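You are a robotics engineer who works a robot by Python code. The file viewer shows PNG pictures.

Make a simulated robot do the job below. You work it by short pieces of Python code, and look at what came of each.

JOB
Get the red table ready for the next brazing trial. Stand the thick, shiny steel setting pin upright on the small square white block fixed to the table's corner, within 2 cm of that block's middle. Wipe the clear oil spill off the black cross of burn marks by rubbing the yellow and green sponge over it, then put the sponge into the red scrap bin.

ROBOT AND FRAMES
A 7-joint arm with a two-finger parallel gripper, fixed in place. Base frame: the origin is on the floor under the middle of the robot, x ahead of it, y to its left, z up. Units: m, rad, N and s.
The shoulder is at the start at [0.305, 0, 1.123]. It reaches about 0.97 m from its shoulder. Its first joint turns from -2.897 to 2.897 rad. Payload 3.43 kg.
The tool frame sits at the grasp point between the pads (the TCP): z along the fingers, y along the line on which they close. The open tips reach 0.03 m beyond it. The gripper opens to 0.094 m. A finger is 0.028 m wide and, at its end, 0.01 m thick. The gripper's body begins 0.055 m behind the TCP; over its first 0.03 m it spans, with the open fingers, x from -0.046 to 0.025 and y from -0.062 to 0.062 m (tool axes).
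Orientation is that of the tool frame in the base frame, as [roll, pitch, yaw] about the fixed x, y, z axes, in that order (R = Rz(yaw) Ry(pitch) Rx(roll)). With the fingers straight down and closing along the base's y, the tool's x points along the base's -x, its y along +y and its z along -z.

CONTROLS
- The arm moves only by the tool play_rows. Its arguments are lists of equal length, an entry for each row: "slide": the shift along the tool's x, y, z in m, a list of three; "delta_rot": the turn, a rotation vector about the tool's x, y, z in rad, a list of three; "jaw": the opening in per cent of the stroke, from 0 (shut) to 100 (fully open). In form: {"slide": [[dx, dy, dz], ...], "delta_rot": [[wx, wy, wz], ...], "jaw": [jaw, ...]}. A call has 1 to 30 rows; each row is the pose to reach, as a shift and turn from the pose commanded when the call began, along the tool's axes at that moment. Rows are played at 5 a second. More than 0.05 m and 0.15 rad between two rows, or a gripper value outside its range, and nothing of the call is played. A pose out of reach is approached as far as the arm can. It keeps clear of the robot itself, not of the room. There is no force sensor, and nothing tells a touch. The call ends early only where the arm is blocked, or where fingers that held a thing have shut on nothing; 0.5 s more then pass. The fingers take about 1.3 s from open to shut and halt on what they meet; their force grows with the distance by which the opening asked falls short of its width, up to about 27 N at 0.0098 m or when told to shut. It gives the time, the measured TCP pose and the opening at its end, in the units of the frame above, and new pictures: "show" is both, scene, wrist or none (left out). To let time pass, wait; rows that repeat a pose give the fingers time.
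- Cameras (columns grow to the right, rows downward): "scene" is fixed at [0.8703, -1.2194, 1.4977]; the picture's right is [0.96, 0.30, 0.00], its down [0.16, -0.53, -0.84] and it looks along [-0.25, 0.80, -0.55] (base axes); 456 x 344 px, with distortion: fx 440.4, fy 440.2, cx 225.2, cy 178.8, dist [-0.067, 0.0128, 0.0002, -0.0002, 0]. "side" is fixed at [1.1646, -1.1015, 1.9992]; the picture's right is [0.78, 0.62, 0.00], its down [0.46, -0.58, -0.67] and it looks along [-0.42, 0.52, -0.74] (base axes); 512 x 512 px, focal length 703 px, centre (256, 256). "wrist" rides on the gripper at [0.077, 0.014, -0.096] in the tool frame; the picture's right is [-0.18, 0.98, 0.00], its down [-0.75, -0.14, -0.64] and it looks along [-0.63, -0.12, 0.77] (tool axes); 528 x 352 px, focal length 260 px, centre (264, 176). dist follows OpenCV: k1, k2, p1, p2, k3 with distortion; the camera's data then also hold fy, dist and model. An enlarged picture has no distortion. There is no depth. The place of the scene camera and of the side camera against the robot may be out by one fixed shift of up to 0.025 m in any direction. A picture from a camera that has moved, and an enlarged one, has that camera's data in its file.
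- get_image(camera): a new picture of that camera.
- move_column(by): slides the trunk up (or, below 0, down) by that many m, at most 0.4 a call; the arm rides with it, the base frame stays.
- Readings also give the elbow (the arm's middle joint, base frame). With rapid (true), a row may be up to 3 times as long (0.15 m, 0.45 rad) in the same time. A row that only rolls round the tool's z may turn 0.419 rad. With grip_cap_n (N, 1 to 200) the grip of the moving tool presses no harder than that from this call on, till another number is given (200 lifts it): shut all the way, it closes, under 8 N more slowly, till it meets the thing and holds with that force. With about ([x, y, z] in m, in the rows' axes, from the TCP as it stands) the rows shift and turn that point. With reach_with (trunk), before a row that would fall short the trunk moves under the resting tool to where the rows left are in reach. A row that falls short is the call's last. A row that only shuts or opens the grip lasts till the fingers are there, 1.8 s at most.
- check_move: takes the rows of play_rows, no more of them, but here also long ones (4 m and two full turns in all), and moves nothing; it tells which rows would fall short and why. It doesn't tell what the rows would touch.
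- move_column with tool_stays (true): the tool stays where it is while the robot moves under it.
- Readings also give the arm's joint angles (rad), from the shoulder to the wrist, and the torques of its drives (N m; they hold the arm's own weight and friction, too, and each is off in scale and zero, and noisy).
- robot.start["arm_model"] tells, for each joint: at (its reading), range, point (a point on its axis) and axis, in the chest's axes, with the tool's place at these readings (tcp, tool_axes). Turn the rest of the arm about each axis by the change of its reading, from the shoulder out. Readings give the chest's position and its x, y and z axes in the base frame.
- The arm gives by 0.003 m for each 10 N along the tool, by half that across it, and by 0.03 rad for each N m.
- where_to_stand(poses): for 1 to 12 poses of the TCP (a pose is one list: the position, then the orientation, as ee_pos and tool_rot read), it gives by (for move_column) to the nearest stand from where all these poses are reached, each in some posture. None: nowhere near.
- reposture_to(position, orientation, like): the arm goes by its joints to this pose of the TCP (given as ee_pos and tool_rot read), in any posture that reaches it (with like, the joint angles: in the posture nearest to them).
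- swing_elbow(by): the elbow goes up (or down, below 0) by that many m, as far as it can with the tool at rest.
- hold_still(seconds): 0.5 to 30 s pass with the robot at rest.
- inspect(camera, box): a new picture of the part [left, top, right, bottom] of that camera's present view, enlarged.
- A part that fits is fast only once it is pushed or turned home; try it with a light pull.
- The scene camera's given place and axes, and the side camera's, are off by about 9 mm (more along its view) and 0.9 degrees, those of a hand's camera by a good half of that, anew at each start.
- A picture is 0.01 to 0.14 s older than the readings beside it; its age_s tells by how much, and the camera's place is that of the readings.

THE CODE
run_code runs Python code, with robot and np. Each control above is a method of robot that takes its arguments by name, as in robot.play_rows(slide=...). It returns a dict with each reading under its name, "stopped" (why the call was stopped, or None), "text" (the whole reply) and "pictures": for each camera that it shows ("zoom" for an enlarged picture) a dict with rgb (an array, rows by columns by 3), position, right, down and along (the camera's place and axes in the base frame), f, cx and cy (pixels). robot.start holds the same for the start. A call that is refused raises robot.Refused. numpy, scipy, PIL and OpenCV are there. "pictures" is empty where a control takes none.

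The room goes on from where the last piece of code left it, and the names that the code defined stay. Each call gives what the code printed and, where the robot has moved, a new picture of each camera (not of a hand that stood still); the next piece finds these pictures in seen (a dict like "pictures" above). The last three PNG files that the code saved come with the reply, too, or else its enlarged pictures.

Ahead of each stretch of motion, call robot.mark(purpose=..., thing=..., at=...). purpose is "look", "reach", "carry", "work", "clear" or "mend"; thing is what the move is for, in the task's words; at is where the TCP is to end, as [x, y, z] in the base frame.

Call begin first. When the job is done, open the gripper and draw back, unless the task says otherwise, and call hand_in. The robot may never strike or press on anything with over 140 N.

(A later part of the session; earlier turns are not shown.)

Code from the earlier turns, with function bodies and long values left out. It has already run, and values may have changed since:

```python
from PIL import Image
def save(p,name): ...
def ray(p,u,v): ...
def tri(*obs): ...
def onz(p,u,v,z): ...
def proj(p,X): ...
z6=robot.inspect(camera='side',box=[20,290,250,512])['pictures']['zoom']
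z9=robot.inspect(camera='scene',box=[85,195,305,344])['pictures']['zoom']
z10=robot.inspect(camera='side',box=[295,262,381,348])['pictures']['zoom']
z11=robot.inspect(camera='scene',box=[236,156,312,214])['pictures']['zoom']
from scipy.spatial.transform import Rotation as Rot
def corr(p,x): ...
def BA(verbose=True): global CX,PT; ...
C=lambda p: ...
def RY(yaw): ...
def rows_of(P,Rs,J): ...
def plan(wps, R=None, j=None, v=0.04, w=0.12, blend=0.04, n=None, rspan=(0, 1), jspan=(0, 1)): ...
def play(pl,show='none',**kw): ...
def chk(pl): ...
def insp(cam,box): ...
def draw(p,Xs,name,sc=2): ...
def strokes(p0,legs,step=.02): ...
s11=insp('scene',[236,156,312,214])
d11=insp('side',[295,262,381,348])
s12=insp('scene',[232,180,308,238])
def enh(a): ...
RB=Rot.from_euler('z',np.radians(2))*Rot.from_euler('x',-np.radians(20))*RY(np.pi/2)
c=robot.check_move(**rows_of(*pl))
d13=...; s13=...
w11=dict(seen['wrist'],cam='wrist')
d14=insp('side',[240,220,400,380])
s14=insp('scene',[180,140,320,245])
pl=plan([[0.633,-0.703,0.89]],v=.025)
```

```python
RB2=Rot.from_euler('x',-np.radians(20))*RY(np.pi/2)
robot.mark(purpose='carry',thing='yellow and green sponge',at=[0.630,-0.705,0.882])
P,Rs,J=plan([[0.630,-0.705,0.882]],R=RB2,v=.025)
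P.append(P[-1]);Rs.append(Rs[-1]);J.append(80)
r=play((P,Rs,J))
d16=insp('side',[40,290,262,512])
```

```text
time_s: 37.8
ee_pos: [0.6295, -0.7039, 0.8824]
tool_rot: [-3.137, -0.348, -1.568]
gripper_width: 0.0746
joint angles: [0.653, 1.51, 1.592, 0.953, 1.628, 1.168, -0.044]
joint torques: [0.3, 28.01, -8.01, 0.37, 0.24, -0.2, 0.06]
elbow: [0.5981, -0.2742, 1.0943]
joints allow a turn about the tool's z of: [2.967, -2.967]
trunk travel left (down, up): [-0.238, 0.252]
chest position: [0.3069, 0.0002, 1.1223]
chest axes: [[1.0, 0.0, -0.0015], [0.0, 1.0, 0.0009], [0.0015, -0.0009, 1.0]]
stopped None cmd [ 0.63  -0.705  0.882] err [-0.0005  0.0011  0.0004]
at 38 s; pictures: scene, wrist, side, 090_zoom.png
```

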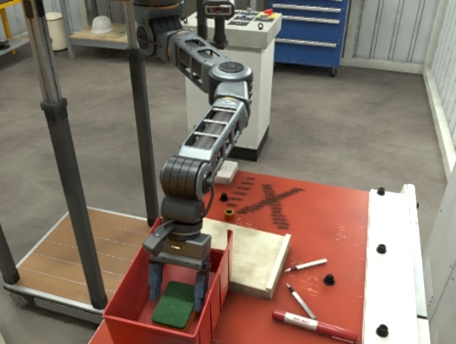

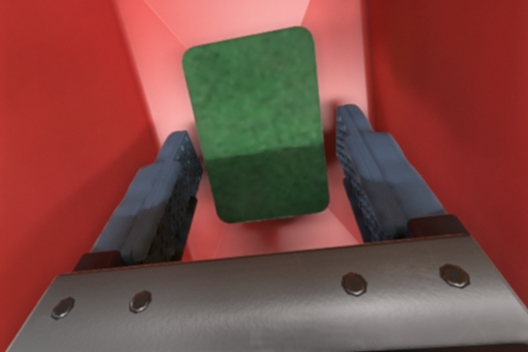

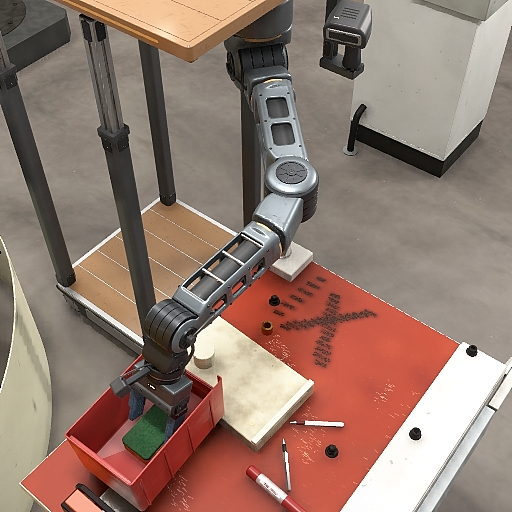

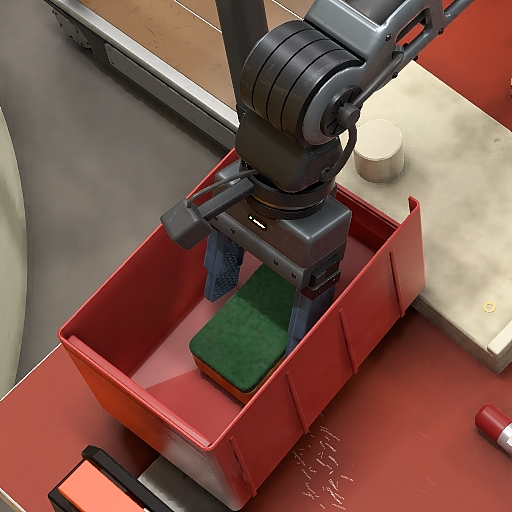

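```python
robot.mark(purpose='clear',thing='yellow and green sponge',at=[0.63,-0.66,1.10])
r=play(plan([[0.630,-0.695,1.0],[0.63,-0.66,1.10]],j=100,jspan=(.55,1),v=.035))
d17=insp('side',[240,220,400,380]); s17=insp('scene',[180,140,320,245]); d18=insp('side',[20,290,250,512])
B=np.mean([PT['blk'+n] for n in 'ABCD'],0)
pt=tri((C(d14),137.5,46),(C(s14),113,29.5))[0]
print('block middle',B.round(4),'pin top',pt,'offset',np.linalg.norm(pt[:2]-B[:2]))
```

```text
time_s: 40.1
ee_pos: [0.6306, -0.6593, 1.1014]
tool_rot: [-3.138, -0.351, -1.567]
gripper_width: 0.0924
joint angles: [0.548, 1.784, 1.431, 1.086, 1.482, 1.44, -0.094]
joint torques: [-0.91, 26.71, -7.83, -2.02, 0.29, -0.15, 0.03]
elbow: [0.6212, -0.2372, 1.2136]
joints allow a turn about the tool's z of: [2.967, -2.967]
trunk travel left (down, up): [-0.238, 0.252]
chest position: [0.3066, -0.0009, 1.1207]
chest axes: [[1.0, 0.0, -0.0015], [0.0, 1.0, 0.0008], [0.0015, -0.0008, 1.0]]
stopped None cmd [ 0.63 -0.66  1.1 ] err [0.0006 0.0007 0.0014]
block middle [ 0.5401 -0.2064  0.8303] pin top [ 0.5384 -0.2057  0.8905] offset 0.0018133970238951025
at 40 s; pictures: scene, wrist, side, 093_zoom.png, 094_zoom.png, 095_zoom.png
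```

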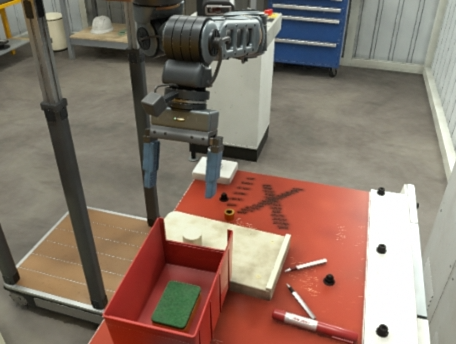

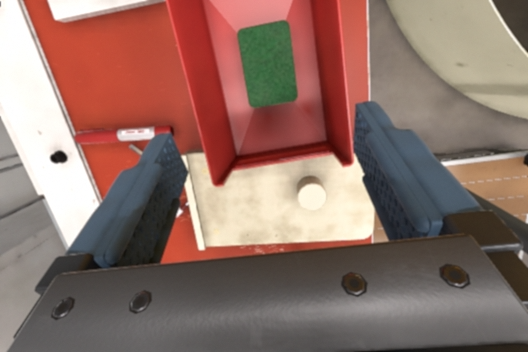

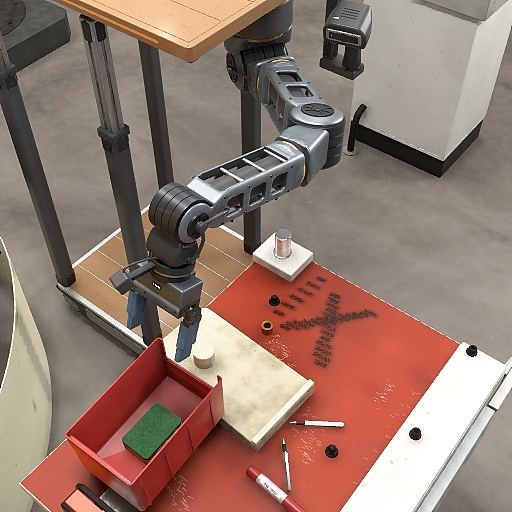

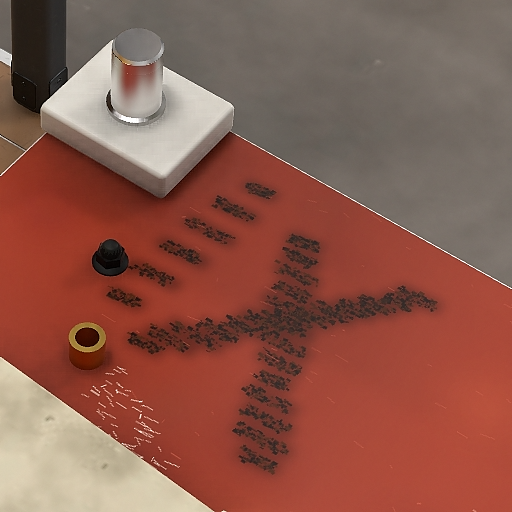

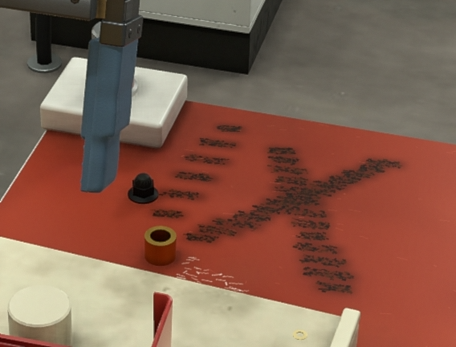

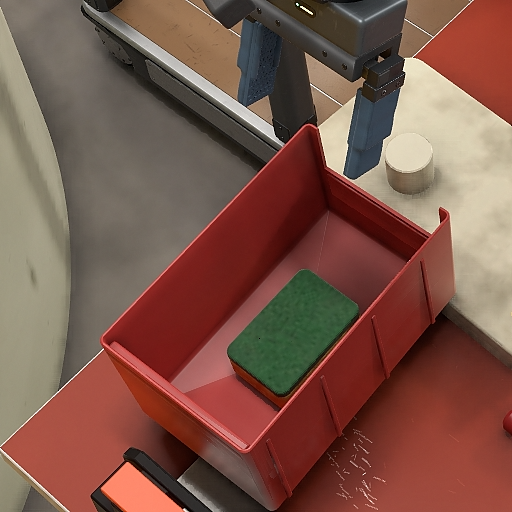

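Request:
hand_in()

```text
Handed in.
```

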